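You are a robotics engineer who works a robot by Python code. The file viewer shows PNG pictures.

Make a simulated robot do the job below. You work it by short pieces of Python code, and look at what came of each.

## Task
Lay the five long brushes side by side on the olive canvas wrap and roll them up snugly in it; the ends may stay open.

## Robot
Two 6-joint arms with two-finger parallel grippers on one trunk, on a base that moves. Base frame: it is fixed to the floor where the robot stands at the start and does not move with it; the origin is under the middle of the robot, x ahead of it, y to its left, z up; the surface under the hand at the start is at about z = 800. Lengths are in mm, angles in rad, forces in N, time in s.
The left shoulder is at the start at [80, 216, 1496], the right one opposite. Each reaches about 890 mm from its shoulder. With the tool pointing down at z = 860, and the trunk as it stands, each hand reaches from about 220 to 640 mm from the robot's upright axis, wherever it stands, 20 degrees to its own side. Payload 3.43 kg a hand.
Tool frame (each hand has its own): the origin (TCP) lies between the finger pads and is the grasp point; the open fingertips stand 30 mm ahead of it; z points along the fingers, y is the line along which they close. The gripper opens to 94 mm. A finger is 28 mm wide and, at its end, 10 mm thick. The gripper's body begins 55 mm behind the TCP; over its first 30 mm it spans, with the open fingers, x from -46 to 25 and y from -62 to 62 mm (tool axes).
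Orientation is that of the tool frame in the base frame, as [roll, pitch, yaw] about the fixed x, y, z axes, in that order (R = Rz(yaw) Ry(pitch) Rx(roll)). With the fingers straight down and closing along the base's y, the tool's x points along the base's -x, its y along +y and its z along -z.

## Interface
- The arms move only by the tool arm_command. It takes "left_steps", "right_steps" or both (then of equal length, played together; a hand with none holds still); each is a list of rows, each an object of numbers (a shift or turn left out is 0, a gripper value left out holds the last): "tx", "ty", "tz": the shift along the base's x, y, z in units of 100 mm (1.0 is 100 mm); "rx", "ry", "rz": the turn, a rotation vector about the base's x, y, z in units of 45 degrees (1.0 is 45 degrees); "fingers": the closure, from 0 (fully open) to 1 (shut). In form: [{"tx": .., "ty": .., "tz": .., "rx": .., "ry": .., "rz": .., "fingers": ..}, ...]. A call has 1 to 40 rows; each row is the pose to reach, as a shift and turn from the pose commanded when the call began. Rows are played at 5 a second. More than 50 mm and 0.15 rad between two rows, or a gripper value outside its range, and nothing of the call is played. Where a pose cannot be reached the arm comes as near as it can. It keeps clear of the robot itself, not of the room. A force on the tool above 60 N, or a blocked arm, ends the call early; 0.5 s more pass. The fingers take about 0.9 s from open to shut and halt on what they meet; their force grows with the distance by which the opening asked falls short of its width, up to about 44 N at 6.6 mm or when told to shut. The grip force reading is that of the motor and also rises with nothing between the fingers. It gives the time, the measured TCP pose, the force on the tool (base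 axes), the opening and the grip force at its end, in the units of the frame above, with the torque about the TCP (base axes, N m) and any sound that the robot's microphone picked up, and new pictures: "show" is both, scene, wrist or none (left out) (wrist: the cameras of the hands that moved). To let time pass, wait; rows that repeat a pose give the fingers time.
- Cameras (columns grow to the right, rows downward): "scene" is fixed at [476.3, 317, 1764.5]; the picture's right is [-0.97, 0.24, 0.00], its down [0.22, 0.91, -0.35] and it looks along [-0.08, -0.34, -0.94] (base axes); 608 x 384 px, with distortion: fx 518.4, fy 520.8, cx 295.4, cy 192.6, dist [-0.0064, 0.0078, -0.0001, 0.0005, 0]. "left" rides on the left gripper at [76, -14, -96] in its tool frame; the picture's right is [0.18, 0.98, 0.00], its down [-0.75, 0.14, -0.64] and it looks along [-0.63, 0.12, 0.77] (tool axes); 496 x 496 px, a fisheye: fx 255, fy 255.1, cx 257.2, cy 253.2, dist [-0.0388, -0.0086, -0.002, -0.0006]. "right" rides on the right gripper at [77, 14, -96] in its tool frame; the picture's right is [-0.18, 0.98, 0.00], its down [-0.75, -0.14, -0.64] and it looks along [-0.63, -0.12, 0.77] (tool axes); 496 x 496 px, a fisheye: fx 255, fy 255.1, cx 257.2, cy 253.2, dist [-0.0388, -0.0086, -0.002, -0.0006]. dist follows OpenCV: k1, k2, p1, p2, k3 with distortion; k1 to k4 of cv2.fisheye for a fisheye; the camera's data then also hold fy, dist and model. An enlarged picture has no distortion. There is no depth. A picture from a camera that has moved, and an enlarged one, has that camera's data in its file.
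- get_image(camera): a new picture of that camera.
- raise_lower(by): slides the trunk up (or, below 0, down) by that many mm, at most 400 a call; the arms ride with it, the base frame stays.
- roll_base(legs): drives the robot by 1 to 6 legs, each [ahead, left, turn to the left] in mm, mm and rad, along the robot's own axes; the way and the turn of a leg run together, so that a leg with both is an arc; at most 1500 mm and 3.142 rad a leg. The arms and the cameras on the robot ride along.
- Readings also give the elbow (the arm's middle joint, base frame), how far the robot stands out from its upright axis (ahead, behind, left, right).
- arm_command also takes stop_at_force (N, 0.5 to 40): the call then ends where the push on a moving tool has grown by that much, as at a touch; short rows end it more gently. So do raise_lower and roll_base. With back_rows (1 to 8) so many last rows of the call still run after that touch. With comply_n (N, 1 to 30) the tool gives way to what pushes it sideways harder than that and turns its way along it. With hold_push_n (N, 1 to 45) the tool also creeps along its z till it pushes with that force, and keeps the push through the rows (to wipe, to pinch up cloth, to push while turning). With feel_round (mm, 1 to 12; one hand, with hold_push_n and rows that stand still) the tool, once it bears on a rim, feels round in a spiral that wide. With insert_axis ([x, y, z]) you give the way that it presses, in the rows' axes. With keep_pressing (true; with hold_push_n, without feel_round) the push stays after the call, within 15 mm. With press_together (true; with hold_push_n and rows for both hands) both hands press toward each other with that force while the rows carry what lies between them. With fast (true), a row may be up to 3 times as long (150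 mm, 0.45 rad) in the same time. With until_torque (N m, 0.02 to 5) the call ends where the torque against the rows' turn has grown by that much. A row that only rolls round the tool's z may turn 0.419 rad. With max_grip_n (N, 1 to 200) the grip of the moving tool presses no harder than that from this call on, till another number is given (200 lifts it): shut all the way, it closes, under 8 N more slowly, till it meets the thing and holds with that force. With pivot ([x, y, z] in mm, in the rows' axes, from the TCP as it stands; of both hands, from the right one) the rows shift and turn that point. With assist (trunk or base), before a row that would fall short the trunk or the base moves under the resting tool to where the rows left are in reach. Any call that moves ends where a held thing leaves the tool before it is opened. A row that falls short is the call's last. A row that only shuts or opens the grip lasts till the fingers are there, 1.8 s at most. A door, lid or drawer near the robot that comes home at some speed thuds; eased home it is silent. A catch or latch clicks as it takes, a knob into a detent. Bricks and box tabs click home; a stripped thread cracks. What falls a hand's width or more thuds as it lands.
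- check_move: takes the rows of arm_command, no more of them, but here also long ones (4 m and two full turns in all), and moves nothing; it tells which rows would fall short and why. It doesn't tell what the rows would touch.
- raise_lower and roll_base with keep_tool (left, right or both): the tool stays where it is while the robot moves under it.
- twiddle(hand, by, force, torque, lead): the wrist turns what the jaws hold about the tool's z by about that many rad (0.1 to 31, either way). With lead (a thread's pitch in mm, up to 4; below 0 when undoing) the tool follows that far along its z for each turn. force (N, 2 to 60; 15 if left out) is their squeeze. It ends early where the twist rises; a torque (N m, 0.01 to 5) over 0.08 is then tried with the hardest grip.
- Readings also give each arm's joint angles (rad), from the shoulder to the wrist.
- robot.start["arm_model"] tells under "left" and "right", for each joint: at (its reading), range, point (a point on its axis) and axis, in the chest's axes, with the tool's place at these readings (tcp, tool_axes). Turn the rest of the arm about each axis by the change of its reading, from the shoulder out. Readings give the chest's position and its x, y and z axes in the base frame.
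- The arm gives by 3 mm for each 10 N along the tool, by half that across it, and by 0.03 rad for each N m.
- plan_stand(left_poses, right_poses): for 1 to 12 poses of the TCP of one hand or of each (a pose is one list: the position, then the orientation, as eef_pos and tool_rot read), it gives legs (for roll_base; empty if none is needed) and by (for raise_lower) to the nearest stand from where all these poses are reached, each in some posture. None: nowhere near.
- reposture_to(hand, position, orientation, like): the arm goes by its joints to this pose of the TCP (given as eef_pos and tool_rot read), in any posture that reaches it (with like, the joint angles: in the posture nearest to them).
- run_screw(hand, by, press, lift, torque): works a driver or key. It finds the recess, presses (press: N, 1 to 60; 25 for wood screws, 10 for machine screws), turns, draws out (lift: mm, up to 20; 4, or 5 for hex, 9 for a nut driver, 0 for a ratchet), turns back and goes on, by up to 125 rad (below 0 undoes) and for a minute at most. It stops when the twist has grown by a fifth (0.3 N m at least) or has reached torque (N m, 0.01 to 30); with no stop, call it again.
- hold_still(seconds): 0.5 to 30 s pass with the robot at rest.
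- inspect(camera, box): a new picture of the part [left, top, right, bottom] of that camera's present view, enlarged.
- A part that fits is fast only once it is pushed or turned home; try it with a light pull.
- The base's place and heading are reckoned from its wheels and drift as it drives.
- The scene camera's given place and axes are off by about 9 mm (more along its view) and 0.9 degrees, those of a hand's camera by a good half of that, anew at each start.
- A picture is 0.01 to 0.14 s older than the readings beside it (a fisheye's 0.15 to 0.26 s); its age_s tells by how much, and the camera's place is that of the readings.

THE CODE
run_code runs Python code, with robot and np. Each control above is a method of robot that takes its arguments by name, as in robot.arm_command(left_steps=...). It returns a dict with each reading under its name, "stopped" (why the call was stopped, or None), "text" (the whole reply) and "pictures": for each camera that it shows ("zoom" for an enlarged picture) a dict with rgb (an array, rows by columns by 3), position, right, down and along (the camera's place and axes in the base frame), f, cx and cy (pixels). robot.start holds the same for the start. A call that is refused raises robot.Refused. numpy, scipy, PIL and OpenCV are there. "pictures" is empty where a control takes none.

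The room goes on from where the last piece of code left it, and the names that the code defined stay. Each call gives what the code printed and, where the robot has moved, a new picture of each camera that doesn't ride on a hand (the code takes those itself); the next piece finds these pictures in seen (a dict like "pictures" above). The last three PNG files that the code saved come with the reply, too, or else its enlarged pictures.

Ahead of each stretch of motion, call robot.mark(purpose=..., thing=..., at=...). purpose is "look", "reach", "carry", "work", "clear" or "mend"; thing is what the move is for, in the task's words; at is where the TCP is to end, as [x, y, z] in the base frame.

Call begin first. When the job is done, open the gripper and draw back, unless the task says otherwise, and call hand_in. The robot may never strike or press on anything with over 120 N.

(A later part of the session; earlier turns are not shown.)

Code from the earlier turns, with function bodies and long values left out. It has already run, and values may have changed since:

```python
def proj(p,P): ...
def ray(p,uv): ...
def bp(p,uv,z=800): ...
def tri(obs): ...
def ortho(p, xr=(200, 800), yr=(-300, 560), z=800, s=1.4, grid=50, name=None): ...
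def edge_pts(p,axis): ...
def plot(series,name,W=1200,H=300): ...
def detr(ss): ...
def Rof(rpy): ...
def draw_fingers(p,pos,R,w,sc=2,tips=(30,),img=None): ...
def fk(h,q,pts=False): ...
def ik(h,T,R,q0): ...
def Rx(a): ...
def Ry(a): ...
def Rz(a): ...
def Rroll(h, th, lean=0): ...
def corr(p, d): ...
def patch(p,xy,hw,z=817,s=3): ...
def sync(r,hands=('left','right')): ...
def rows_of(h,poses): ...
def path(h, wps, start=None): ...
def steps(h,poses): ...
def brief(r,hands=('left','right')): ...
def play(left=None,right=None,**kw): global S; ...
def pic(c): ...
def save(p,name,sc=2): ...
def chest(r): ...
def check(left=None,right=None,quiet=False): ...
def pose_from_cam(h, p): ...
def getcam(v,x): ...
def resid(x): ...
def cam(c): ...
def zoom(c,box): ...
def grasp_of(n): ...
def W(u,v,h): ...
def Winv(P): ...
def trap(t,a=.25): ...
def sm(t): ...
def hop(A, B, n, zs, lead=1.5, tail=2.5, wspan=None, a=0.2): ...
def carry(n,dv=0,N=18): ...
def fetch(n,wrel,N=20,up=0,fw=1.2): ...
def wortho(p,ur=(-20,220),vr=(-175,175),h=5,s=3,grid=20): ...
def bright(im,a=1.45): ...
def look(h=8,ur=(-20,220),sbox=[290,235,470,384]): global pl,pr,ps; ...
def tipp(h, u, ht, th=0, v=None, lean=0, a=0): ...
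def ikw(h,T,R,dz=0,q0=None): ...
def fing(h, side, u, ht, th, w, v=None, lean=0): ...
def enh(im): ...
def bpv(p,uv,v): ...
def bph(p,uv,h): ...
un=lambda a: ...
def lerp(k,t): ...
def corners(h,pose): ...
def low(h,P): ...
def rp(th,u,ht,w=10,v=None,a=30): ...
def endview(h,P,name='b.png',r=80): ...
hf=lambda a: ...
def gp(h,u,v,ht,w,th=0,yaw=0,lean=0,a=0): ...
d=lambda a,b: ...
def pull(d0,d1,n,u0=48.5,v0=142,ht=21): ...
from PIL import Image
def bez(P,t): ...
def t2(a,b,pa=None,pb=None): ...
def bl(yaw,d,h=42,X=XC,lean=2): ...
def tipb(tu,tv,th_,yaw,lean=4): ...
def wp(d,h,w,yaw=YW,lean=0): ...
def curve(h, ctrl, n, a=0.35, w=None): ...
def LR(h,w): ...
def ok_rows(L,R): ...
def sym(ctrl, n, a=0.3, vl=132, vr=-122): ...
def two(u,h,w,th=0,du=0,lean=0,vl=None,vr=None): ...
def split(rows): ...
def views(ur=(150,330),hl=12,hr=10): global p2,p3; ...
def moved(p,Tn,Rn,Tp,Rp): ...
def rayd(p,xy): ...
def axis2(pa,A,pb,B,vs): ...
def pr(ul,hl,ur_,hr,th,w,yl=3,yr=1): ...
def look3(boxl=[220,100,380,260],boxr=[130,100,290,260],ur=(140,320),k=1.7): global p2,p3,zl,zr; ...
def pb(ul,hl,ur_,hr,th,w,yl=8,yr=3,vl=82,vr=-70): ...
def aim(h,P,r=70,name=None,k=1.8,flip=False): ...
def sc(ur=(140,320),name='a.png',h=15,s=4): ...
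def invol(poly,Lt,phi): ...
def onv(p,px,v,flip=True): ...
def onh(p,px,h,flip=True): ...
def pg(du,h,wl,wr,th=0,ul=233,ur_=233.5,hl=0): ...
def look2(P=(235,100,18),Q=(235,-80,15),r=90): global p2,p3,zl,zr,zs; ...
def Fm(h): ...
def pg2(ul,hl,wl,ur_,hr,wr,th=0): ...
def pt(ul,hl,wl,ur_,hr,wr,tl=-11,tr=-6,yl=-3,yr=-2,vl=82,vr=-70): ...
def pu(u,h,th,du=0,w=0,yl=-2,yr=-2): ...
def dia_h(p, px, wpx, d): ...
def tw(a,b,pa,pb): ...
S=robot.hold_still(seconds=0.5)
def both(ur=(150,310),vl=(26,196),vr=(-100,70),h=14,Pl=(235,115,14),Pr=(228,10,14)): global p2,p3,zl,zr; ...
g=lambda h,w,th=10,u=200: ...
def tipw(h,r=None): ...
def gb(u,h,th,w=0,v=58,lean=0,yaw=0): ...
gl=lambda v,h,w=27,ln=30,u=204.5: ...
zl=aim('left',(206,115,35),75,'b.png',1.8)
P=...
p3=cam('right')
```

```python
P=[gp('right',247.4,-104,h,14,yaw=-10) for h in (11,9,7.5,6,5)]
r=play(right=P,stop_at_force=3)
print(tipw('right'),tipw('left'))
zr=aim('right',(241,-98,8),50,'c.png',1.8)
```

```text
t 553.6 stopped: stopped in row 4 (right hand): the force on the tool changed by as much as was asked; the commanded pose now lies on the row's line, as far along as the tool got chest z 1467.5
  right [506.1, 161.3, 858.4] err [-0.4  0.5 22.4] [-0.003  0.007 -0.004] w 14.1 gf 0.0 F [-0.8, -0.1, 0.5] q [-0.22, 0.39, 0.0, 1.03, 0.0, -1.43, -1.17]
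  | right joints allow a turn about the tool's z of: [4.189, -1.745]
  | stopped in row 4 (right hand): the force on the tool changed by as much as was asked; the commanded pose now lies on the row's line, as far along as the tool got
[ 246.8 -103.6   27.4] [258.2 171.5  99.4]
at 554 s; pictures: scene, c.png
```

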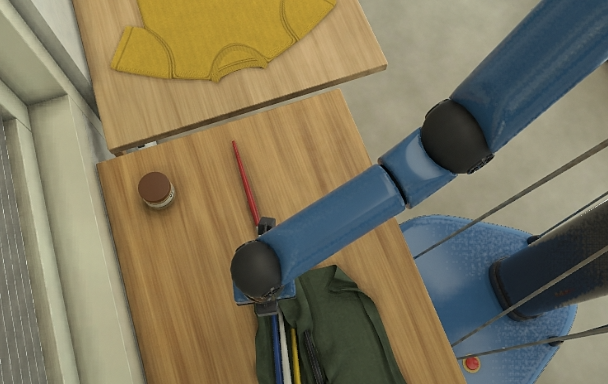

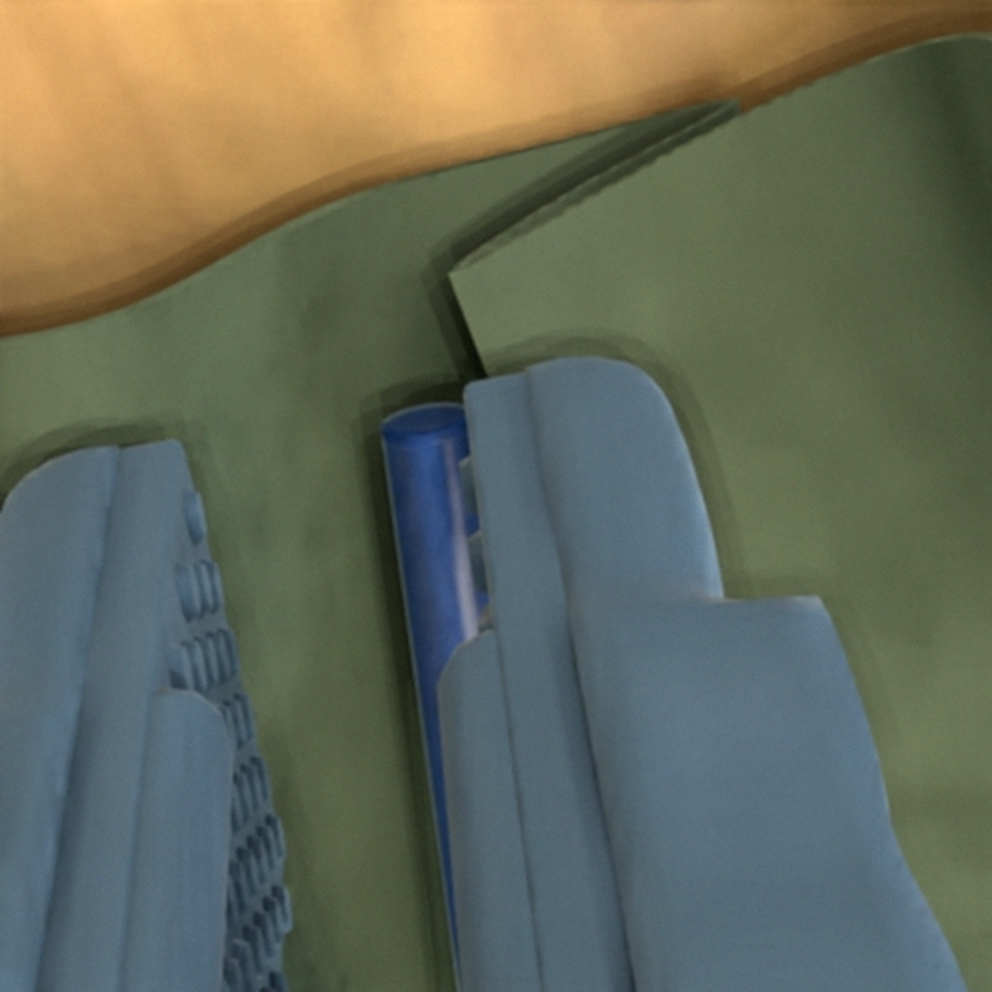

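```python
sync(S)
zl0=zl
zl=aim('left',(262,115,14),55,'b.png',1.6)
Image.fromarray(bright(zl0['rgb'],1.6)).resize((992,992),Image.LANCZOS).save('c.png')
zs=zoom('scene',[230,304,310,384]); Image.fromarray(zs['rgb']).resize((992,992),Image.LANCZOS).save('a.png')
print(Winv(zl['position']),Winv(zl0['position']),Winv(zs['position']),zs['rgb'].shape,zl['rgb'].shape)
```

```text
[245.43802874 260.55714502 205.13864629] [244.50500648 261.63429035 169.03365924] [231.66388768  51.47162554 952.97683237] (384, 608, 3) (496, 496, 3)
at 554 s; pictures: b.png, c.png, a.png
```

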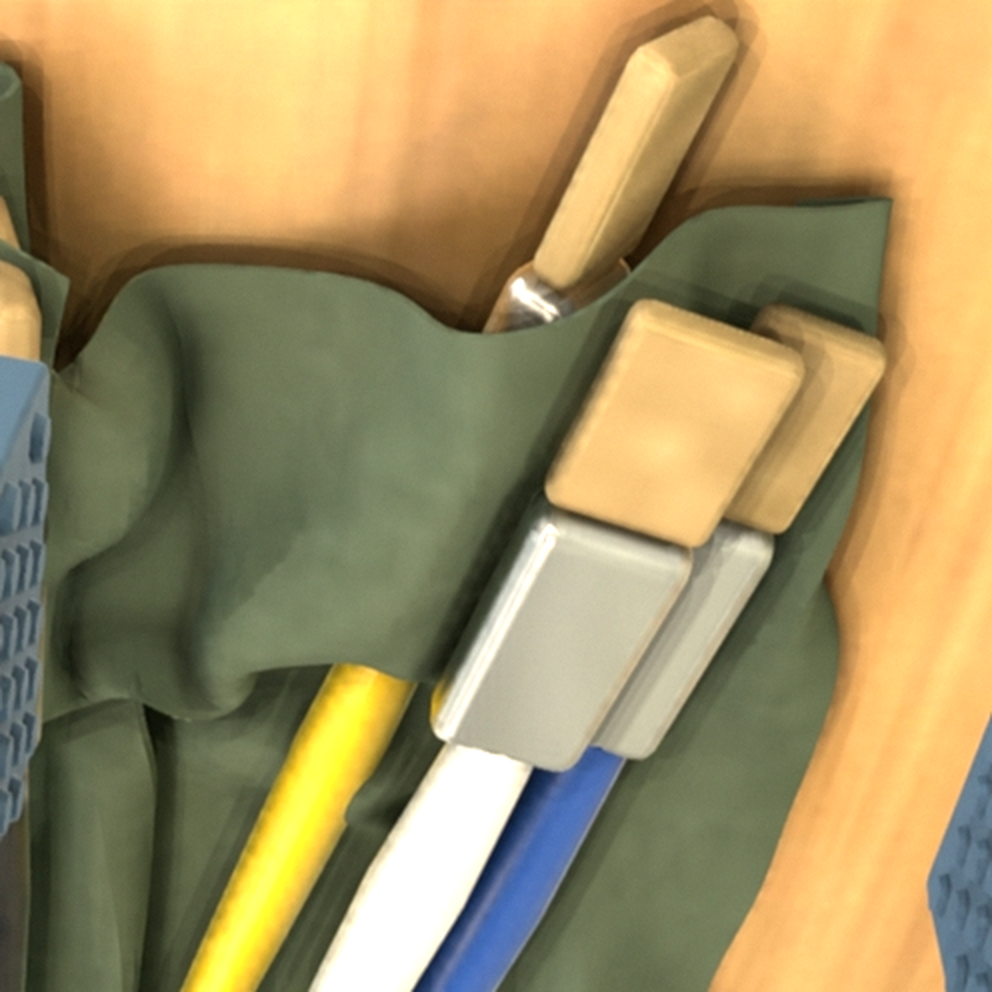

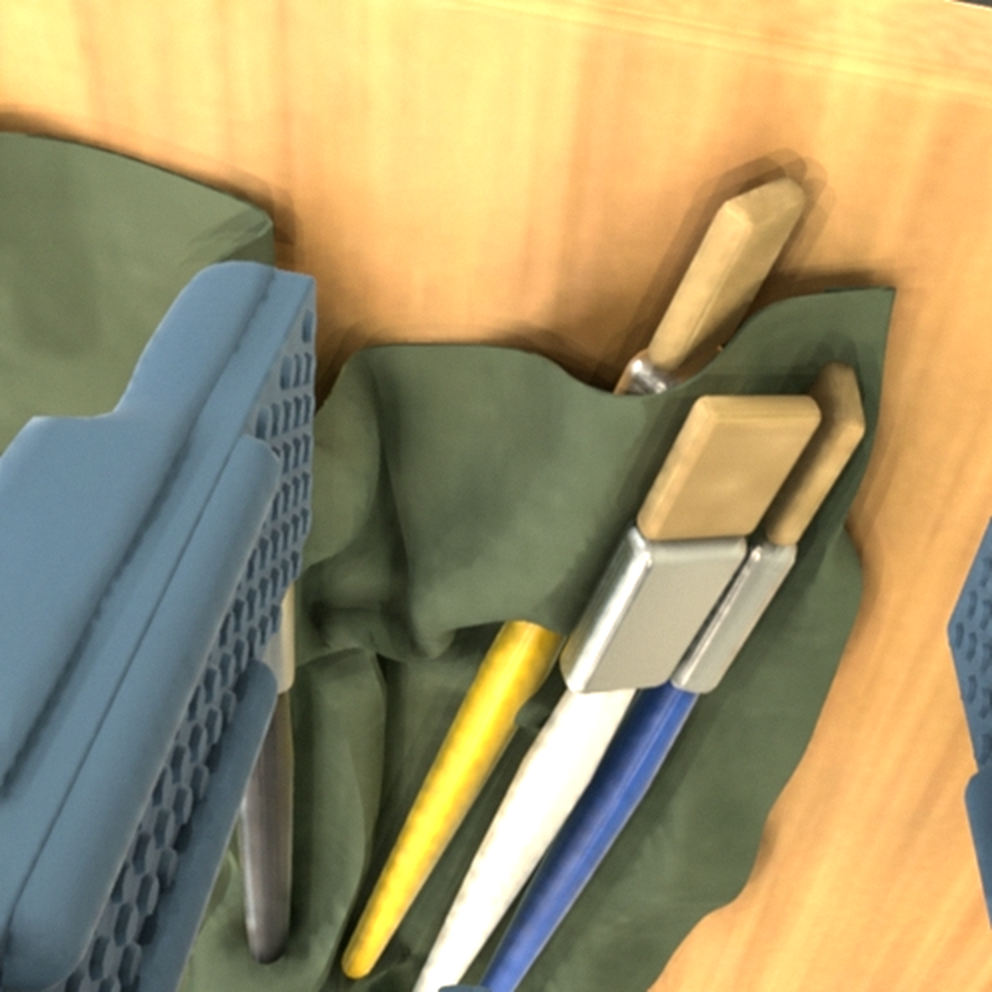

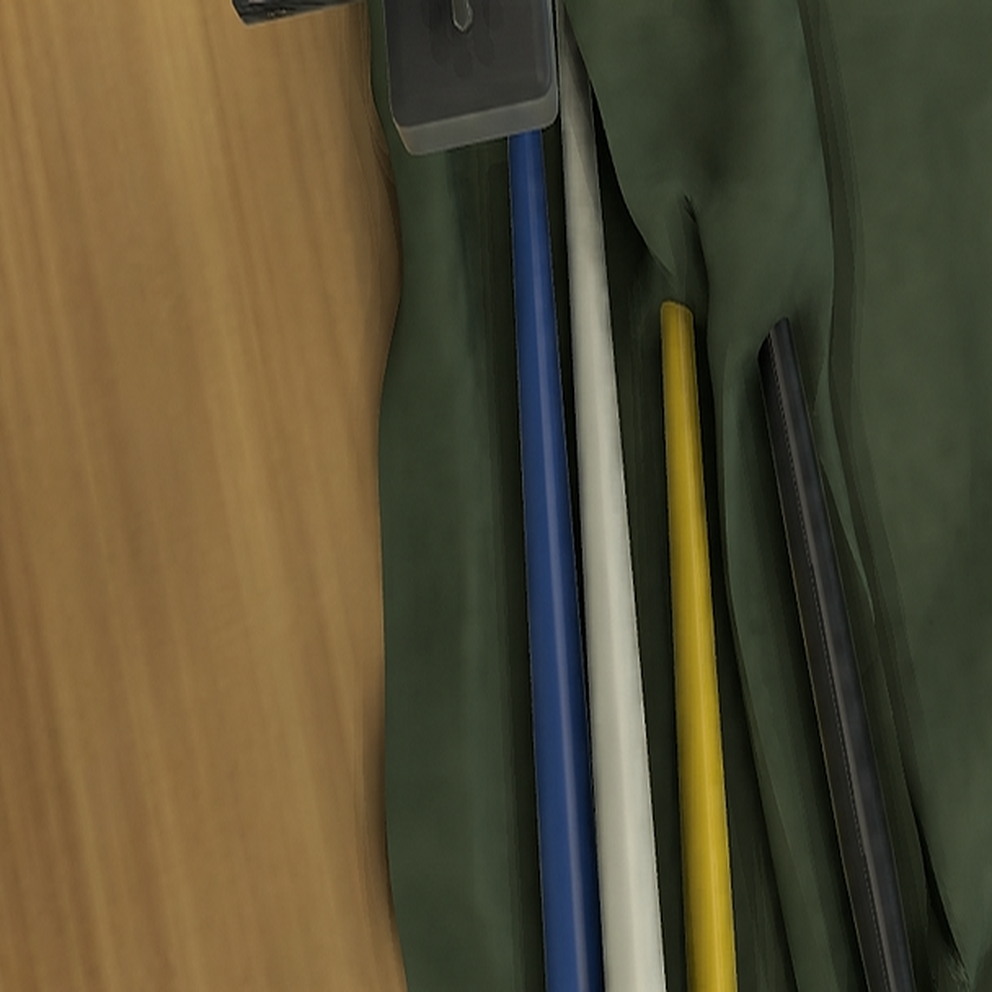

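```python
Image.fromarray(wortho(zs,ur=(190,310),vr=(-70,80),h=10,s=7,grid=10)).save('a.png')
p2=cam('left'); p3=cam('right')
Image.fromarray(wortho(p2,ur=(190,310),vr=(30,180),h=12,s=7,grid=10)).save('b.png')
Image.fromarray(wortho(p3,ur=(190,310),vr=(-120,30),h=8,s=7,grid=10)).save('c.png')
```

```text
at 554 s; pictures: a.png, b.png, c.png
```

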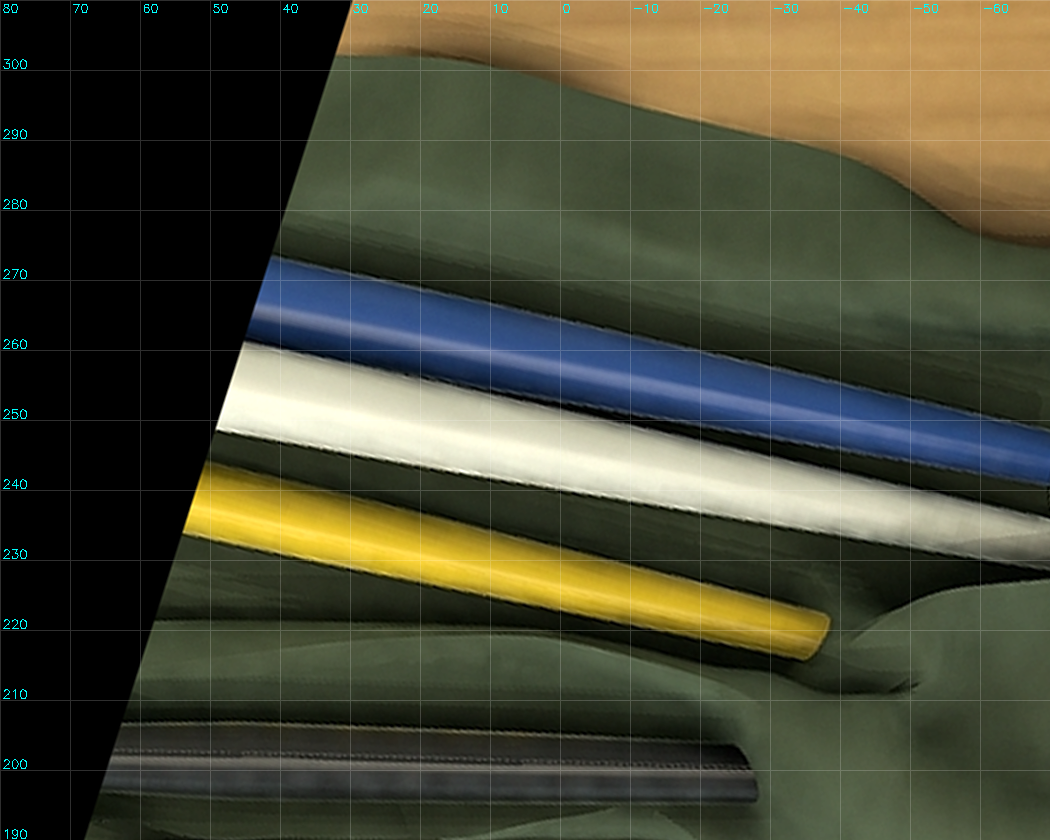

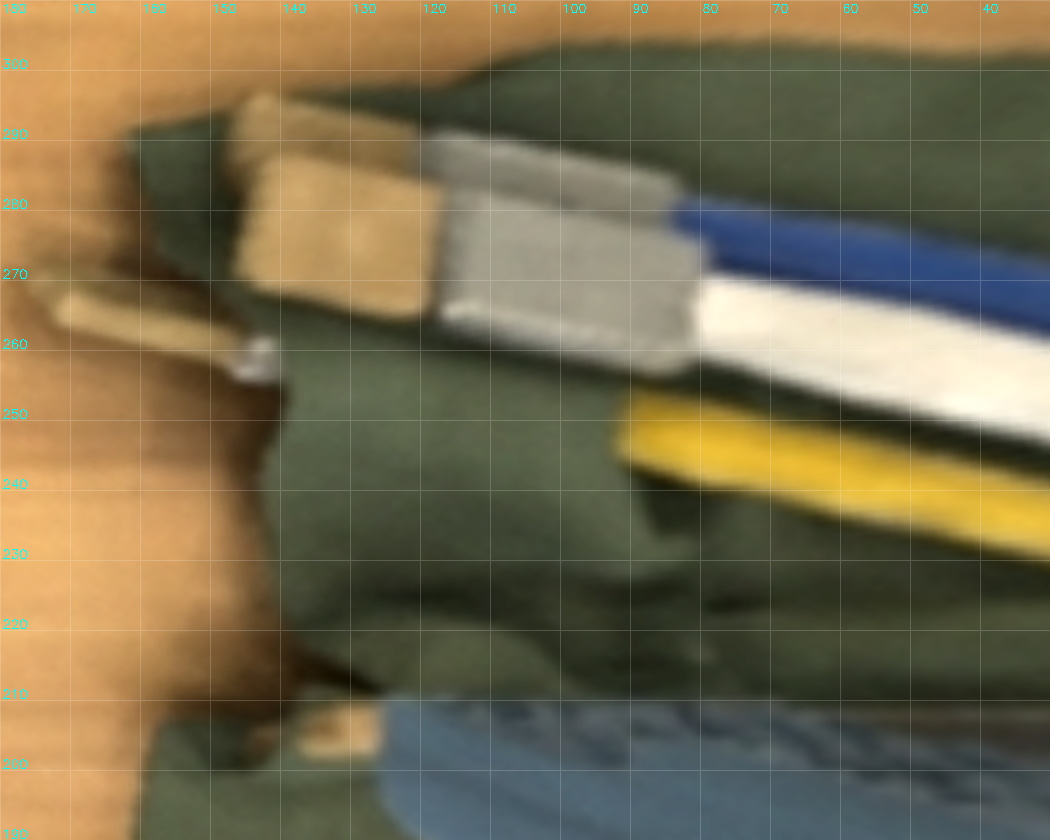

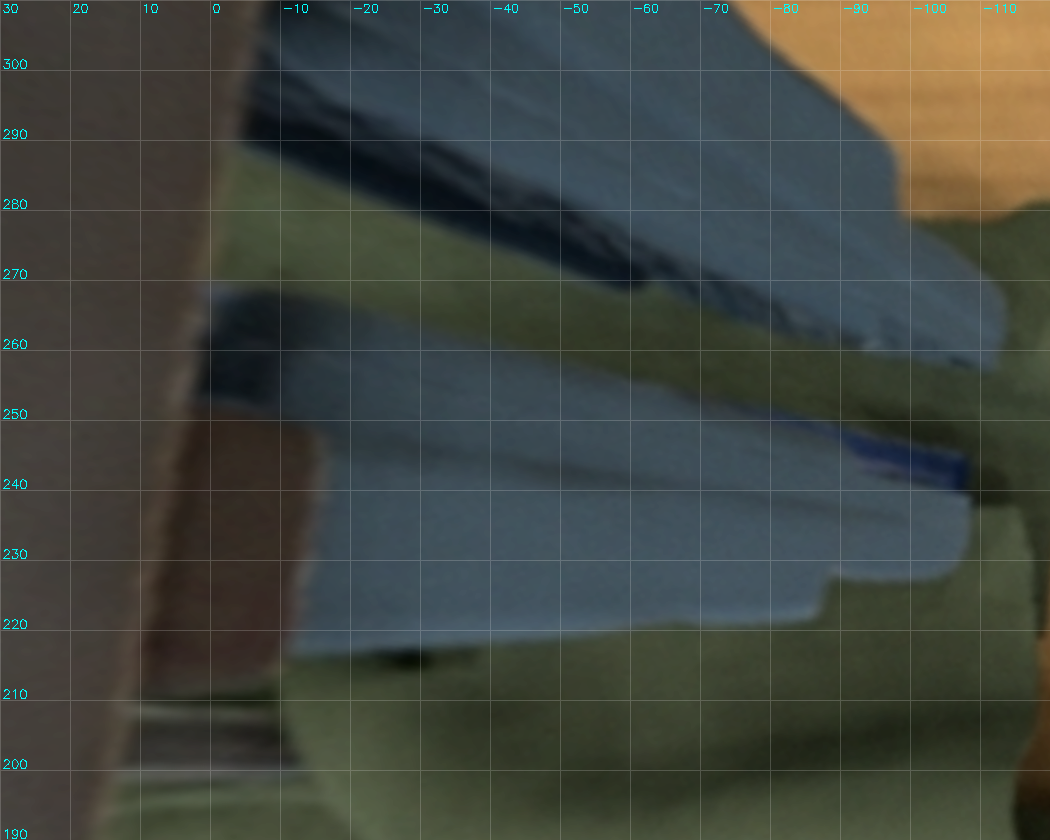

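```python
robot.mark(purpose='mend',thing='blue and white long brushes',at=gp('right',251,-26,7,28,yaw=-10)[0].round(0).tolist())
P=curve('right',[(246.8,-103.6,27.4,-10,0,0,14),(250,-50,32,-10,0,0,28),(251,-26,30,-10,0,0,28),(251,-26,17,-10,0,0,28)],6)
if check(right=P,quiet=True): play(right=P)
print(tipw('right'))
p3=cam('right'); zr=aim('right',(246,-30,9),60,'c.png',1.8)
Image.fromarray(wortho(p3,ur=(210,290),vr=(-80,20),h=10,s=10,grid=10)).save('a.png')
```

```text
t 555.8 stopped: None chest z 1467.6
  right [503.8, 239.9, 847.3] err [-0.4  1.  -0.7] [-0.001 -0.001  0.001] w 30.1 gf 0.0 F [0.2, 0.2, -0.2] q [-0.37, 0.51, 0.0, 0.8, -0.0, -1.31, -1.02]
  | right joints allow a turn about the tool's z of: [4.014, -1.92]
[250.7 -25.   16.3]
at 556 s; pictures: scene, c.png, a.png
```

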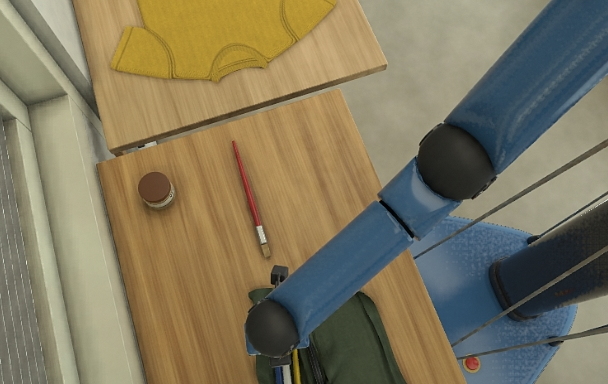

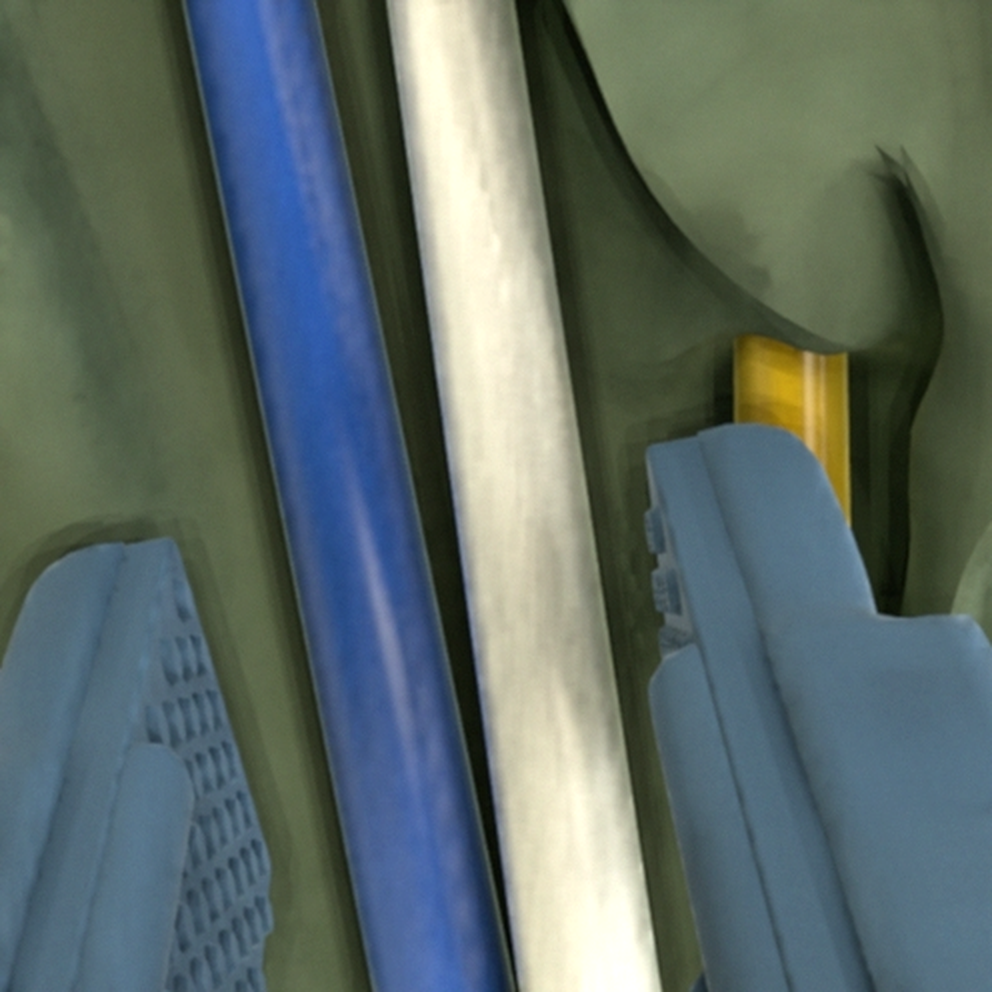

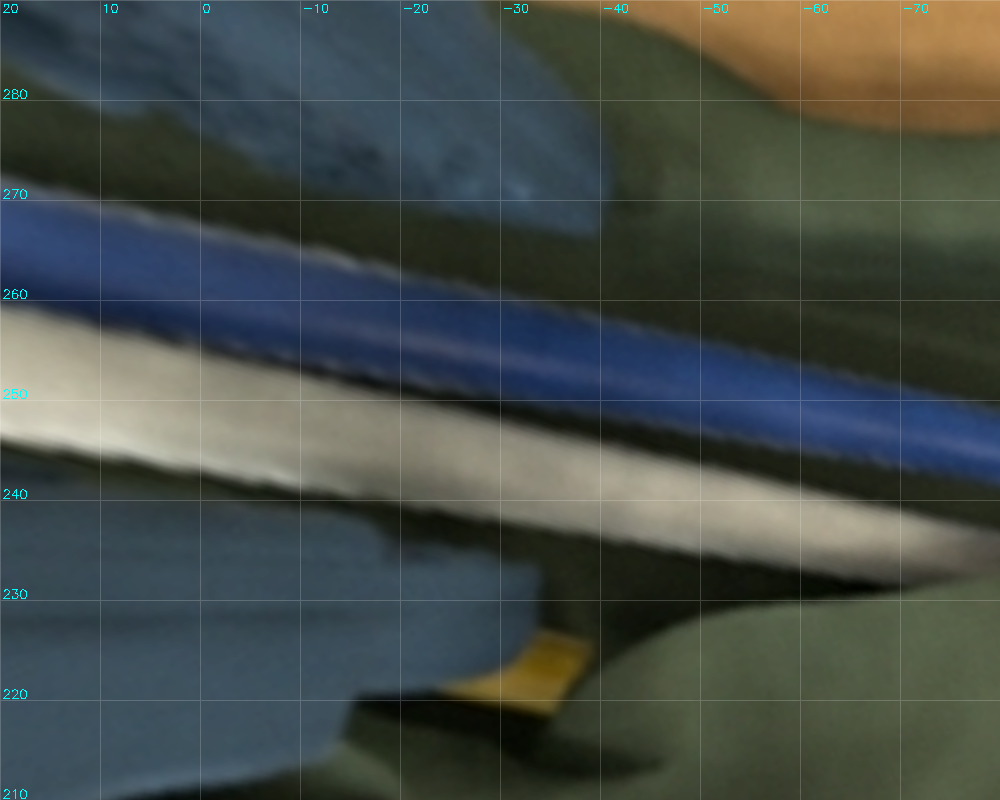

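```python
P=[gp('right',u,-26,h,28,yaw=-10) for u,h in ((253.3,16),(253.3,13),(253.3,10.5),(253.3,8.5))]
r=play(right=P)
print(tipw('right'),tipw('left'))
zr=aim('right',(246,-30,9),60,'c.png',1.8)
```

```text
t 556.9 stopped: None chest z 1467.0
  right [508.0, 239.1, 841.8] err [1.5 0.  2.3] [ 0.002 -0.002  0.002] w 27.4 gf 0.0 F [-0.7, -2.0, 12.6] q [-0.37, 0.54, 0.0, 0.73, 0.0, -1.27, -1.03]
  | right joints allow a turn about the tool's z of: [4.014, -1.92]
[254.8 -26.   10.8] [257.7 172.7  98.7]
at 557 s; pictures: scene, c.png
```

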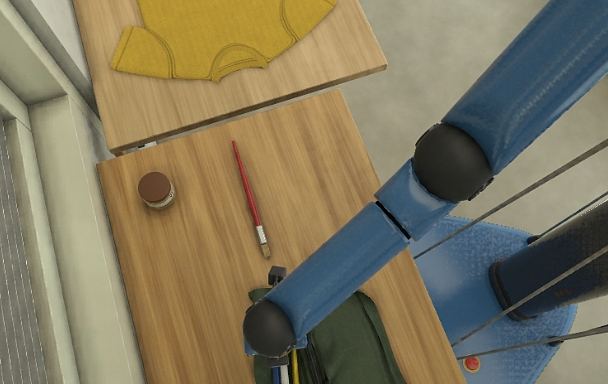

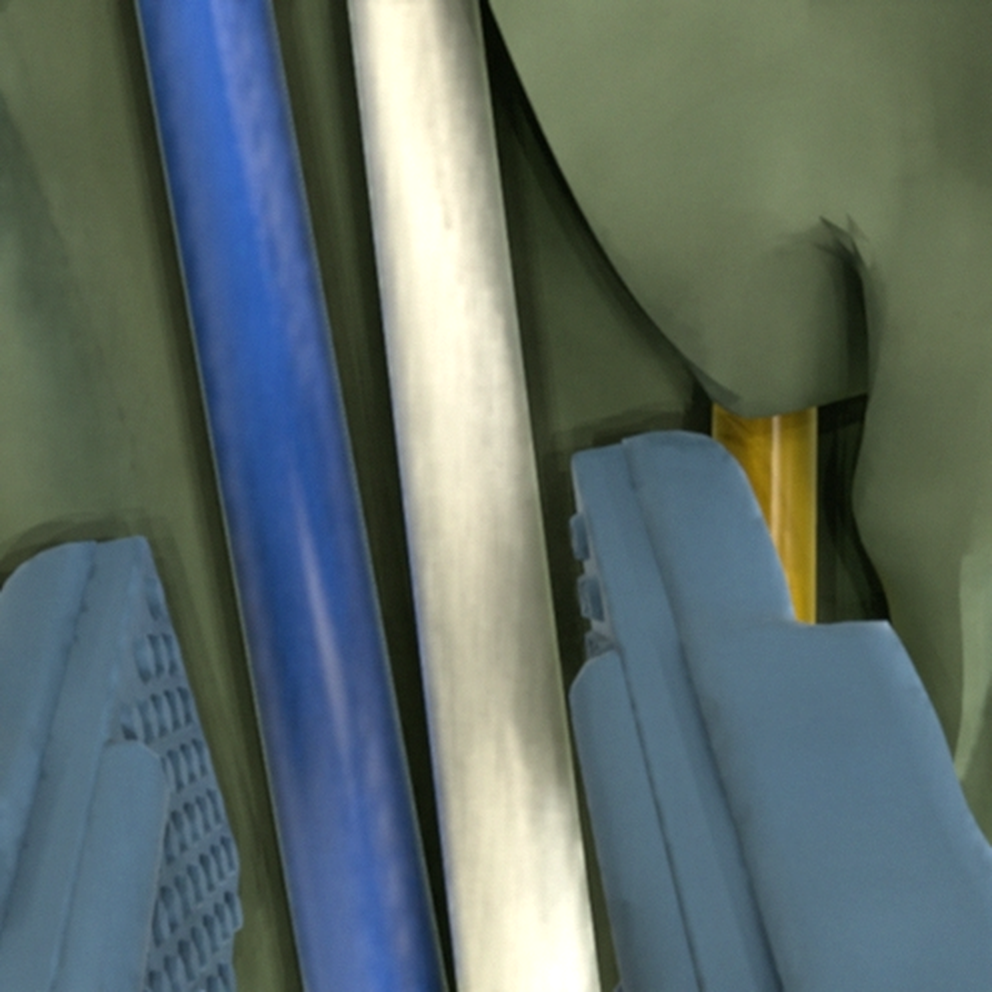

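```python
P=[gp('right',u,-26,h,28,yaw=-10) for u,h in ((253.3,11.8),(256,11.8),(259,11.8))]
r=play(right=P)
print(tipw('right'))
zr=aim('right',(246,-30,9),60,'c.png',1.8)
p3=cam('right'); Image.fromarray(wortho(p3,ur=(210,290),vr=(-80,20),h=10,s=10,grid=10)).save('a.png')
```

```text
t 558.3 stopped: None chest z 1467.7
  right [512.0, 239.6, 842.9] err [-0.2  0.1  0.1] [0.    0.001 0.002] w 27.4 gf 0.1 F [1.1, -0.8, 2.9] q [-0.36, 0.56, 0.0, 0.71, 0.0, -1.26, -1.03]
  | right joints allow a turn about the tool's z of: [4.014, -1.92]
[258.8 -25.9  11.9]
at 559 s; pictures: scene, c.png, a.png
```

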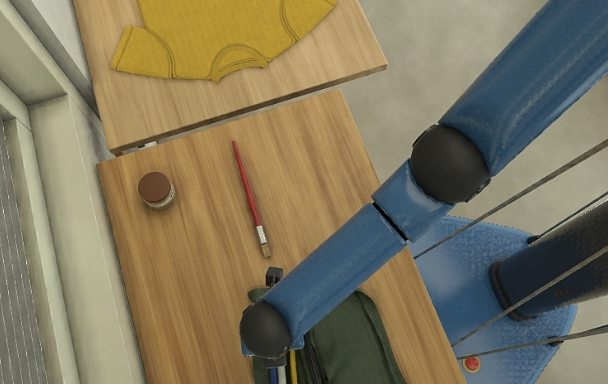

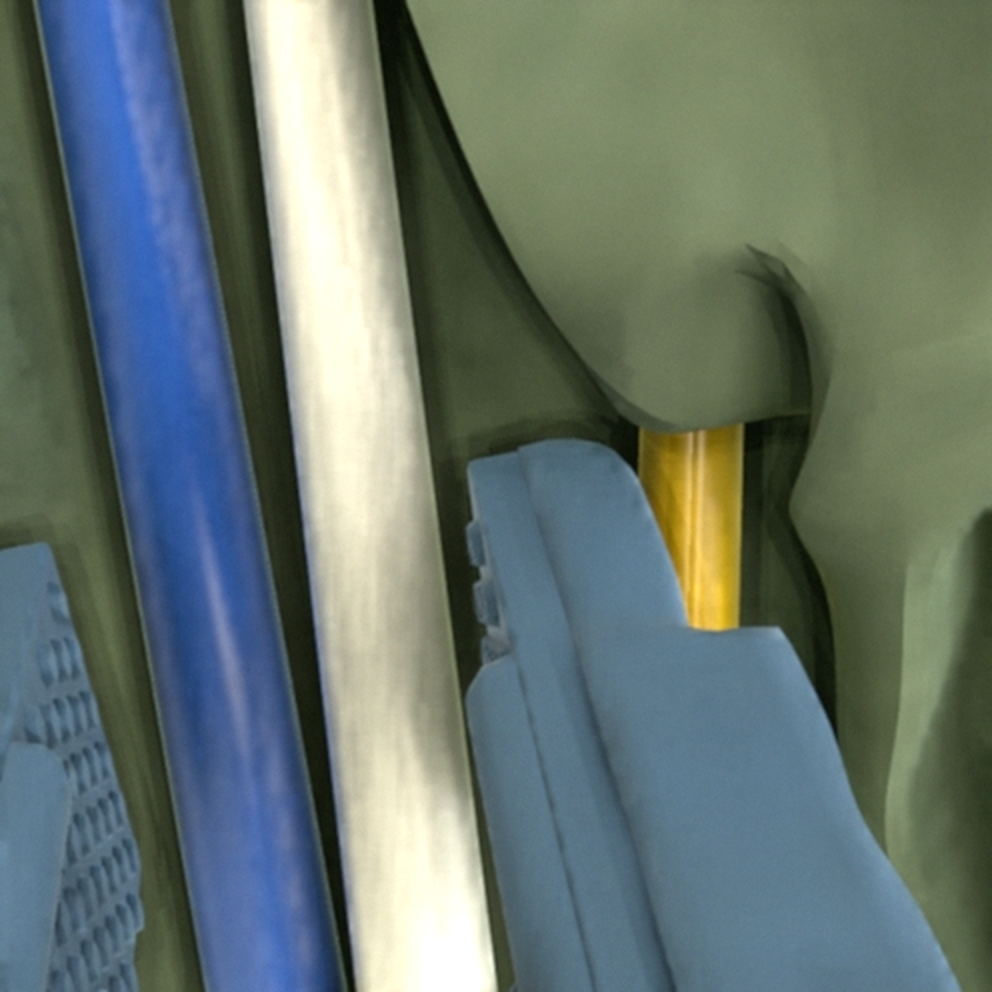

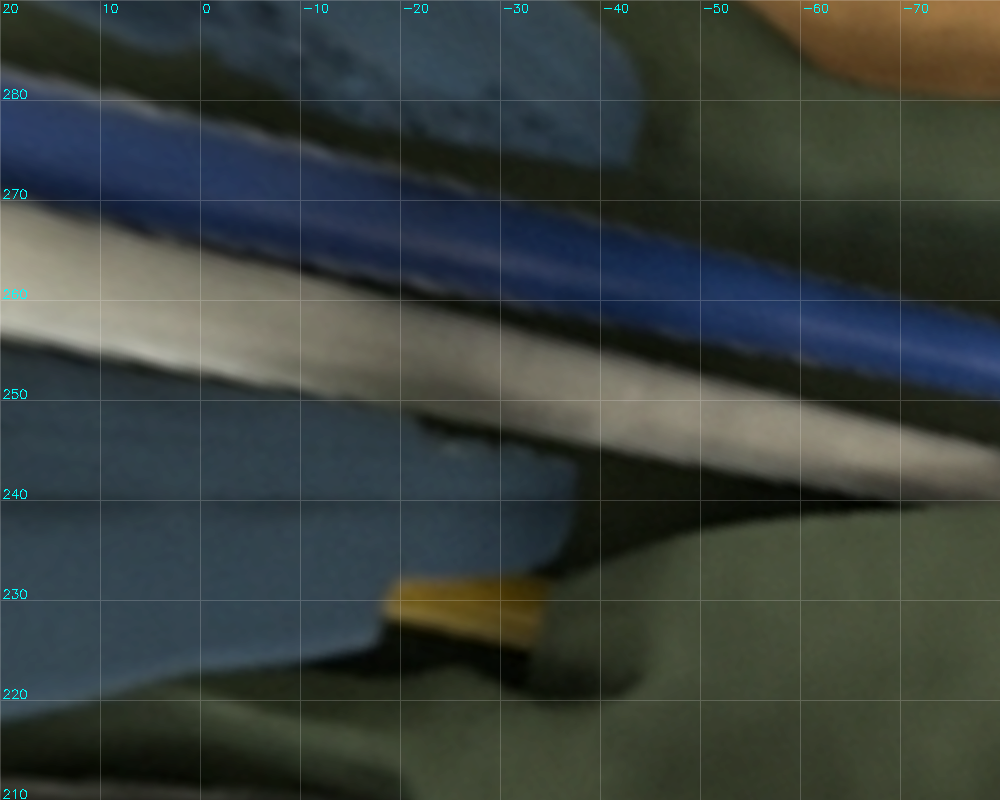

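```python
P=[gp('right',259,-26,12,w,yaw=-10) for w in (20,14,14)]
r=play(right=P)
if S['right_grip_width']>16:
    P=[gp('right',259+du,-26,h,14,yaw=-10) for du,h in ((1,15),(3,20),(6,28),(8,38))]
    r=play(right=P)
print(tipw('right'))
both(ur=(170,320),vl=(26,196),vr=(-130,100),h=20,Pl=(265,115,25),Pr=(255,-50,25))
```

```text
t 562.2 stopped: None chest z 1467.8
  right [513.7, 239.0, 842.1] err [ 1.5 -0.5 -0.9] [-0.001 -0.006  0.002] w 14.5 gf 0.1 F [0.8, 0.5, 0.9] q [-0.37, 0.55, 0.0, 0.71, -0.0, -1.26, -1.03]
  | right joints allow a turn about the tool's z of: [4.014, -1.92]
[260.6 -26.6  11.1]
at 563 s; pictures: scene, a.png, b.png, c.png
```

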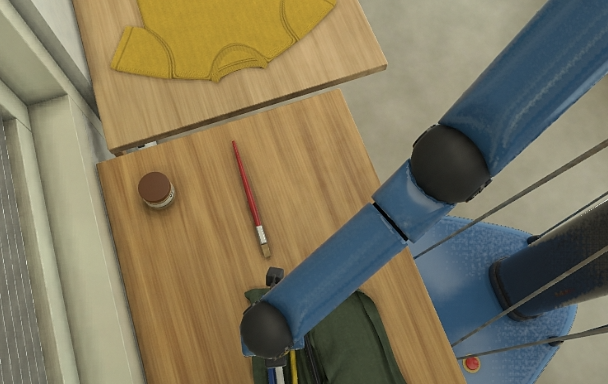

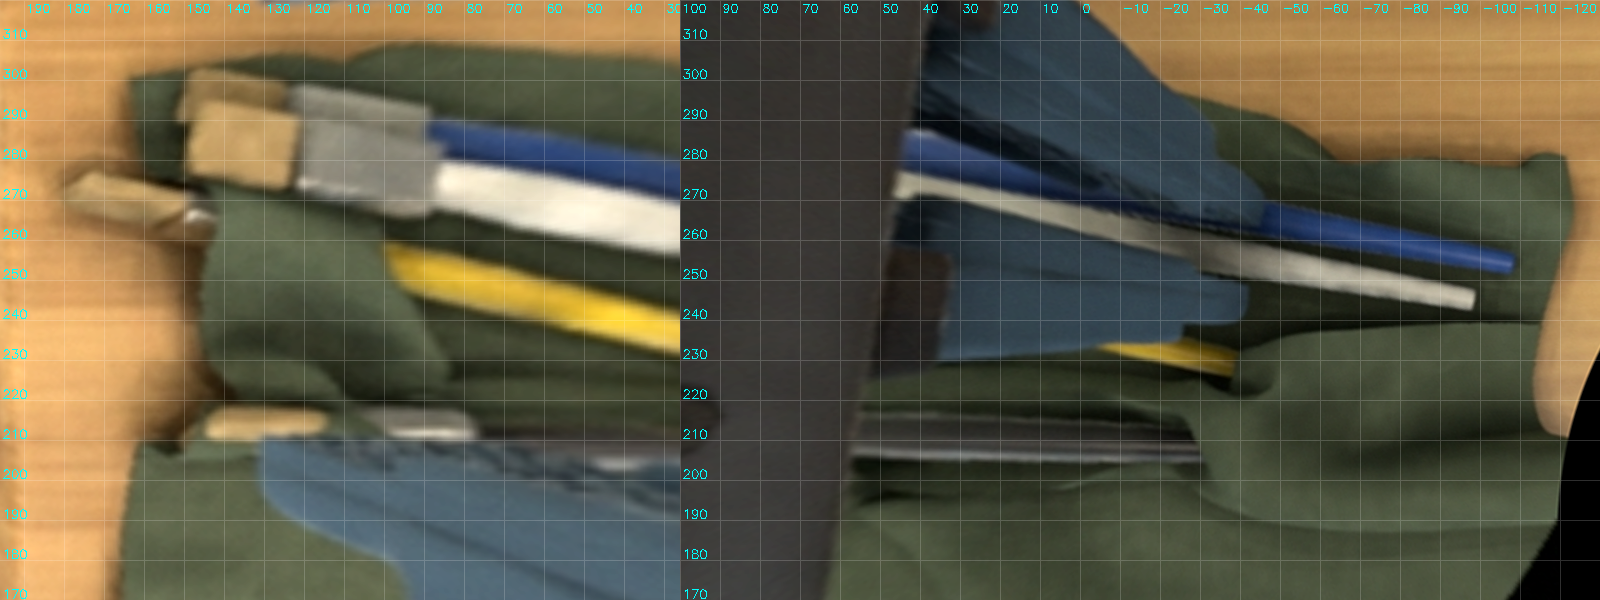

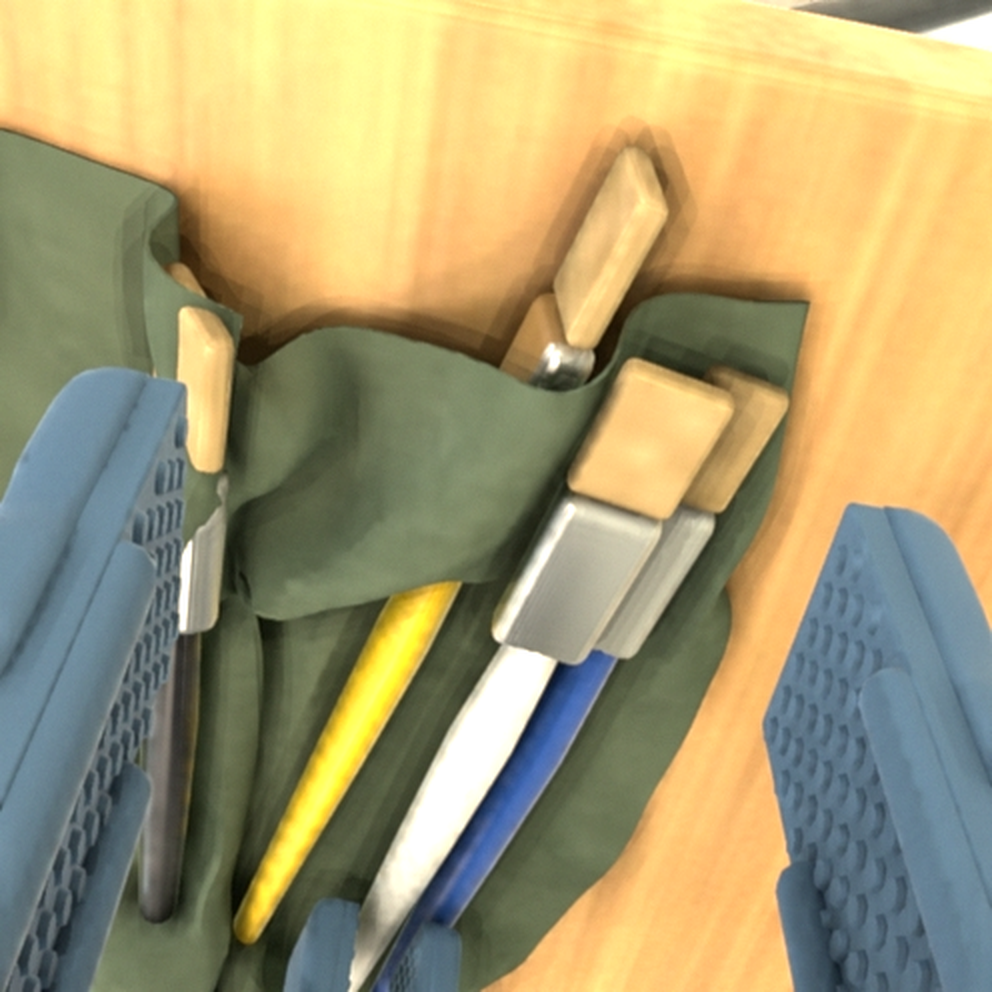

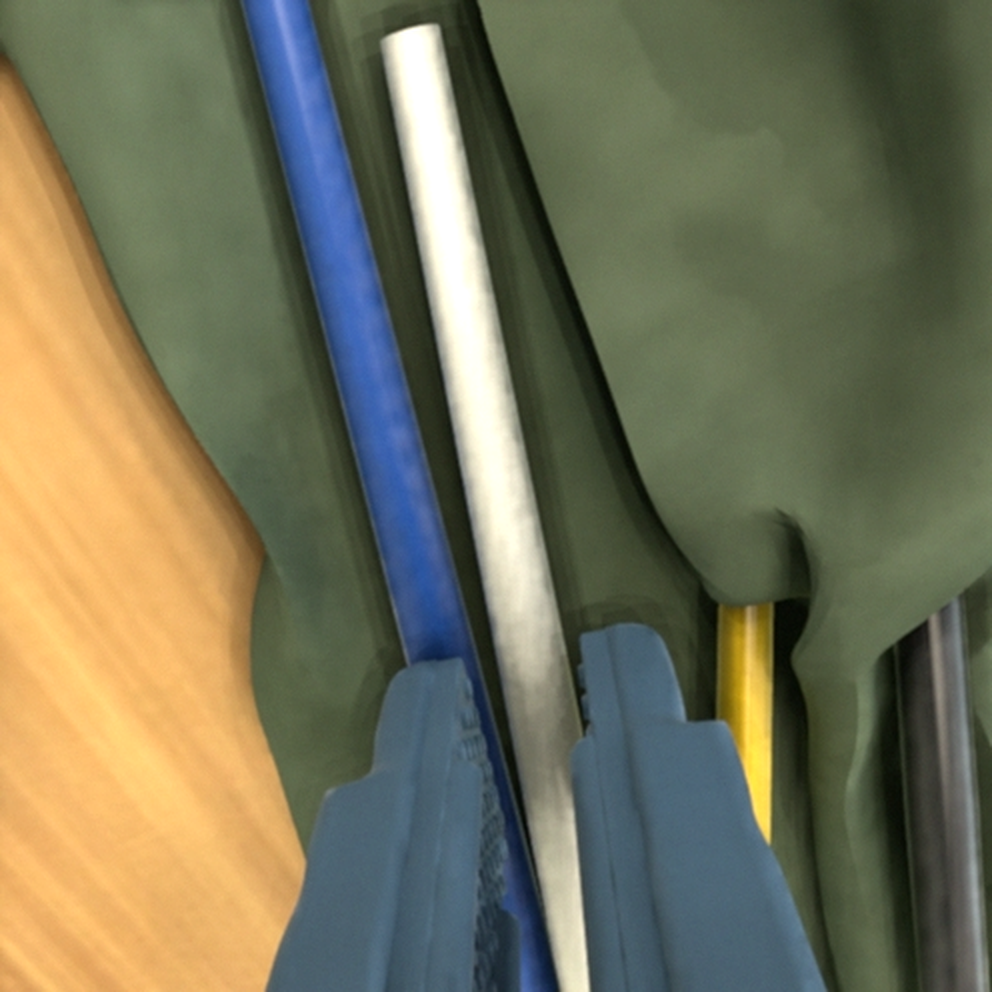

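```python
P=[gp('right',u,-24,h,w,yaw=-10) for u,h,w in ((261,13,29),(263,13,29),(263,13,29),(263,9,29),(263,6.2,29))]
r=play(right=P)
print(tipw('right'))
zr=aim('right',(260,-30,9),60,'c.png',1.8)
```

```text
t 564.0 stopped: None chest z 1468.1
  right [518.4, 241.4, 840.9] err [ 2.3 -0.4  3.7] [-0.003 -0.015  0.001] w 29.3 gf 0.5 F [0.1, -1.3, 11.7] q [-0.37, 0.59, 0.0, 0.64, -0.01, -1.22, -1.03]
  | right joints allow a turn about the tool's z of: [4.014, -1.92]
[265.8 -24.7   9.9]
at 564 s; pictures: scene, c.png
```

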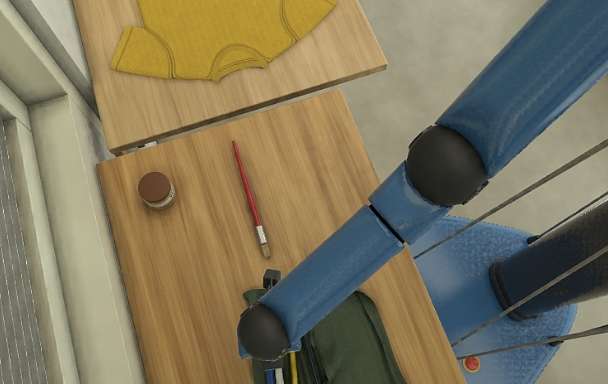

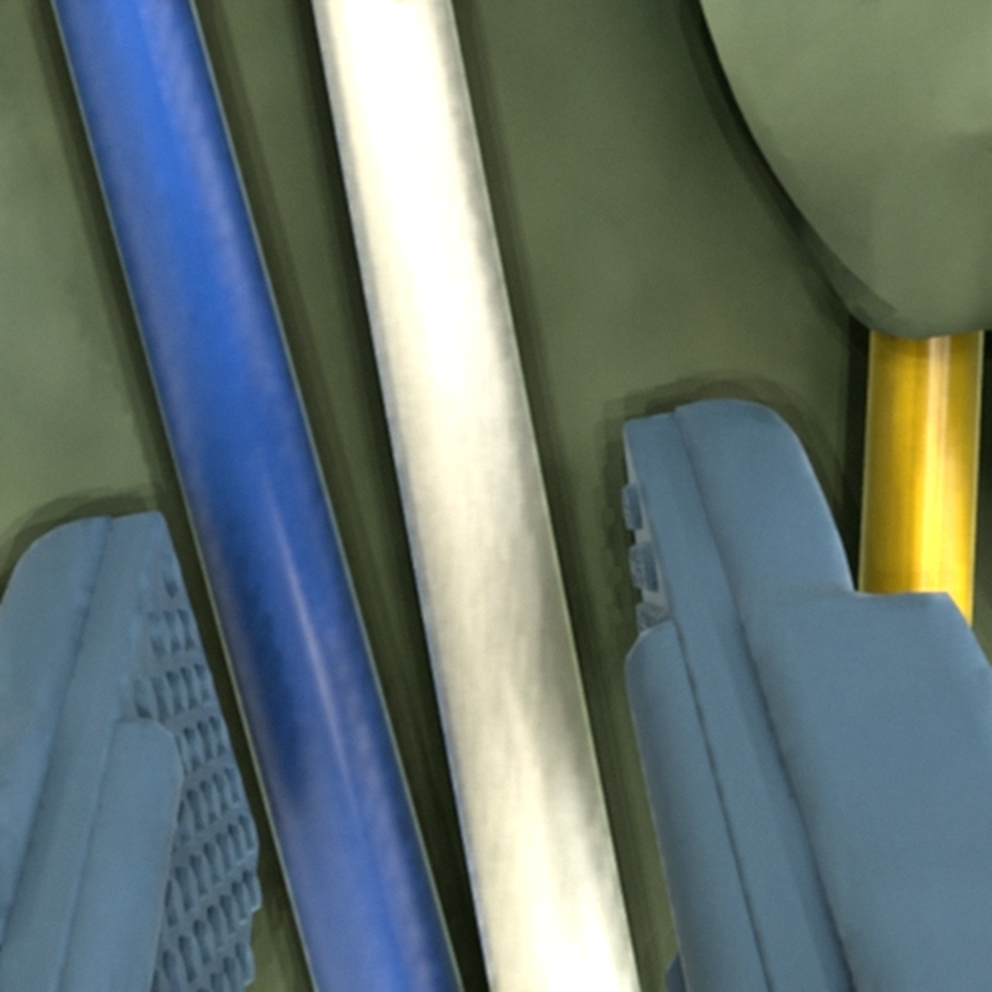

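```python
P=[gp('right',u,-24,h,w,yaw=-10) for u,h,w in ((263,14,29),(266,15,38),(268,15,38),(268,14,38),(268,10,38),(268,8,38))]
r=play(right=P)
print(tipw('right'))
zr=aim('right',(264,-30,9),70,'c.png',1.8)
```

```text
t 568.8 stopped: None chest z 1467.2
  right [521.4, 242.7, 837.7] err [ 0.4  0.5 -1.3] [ 0.001 -0.007  0.002] w 38.6 gf 0.1 F [0.0, -0.3, -0.3] q [-0.36, 0.62, 0.0, 0.57, -0.0, -1.19, -1.03]
  | right joints allow a turn about the tool's z of: [4.014, -1.92]
[268.6 -23.5   6.7]
at 569 s; pictures: scene, c.png
```

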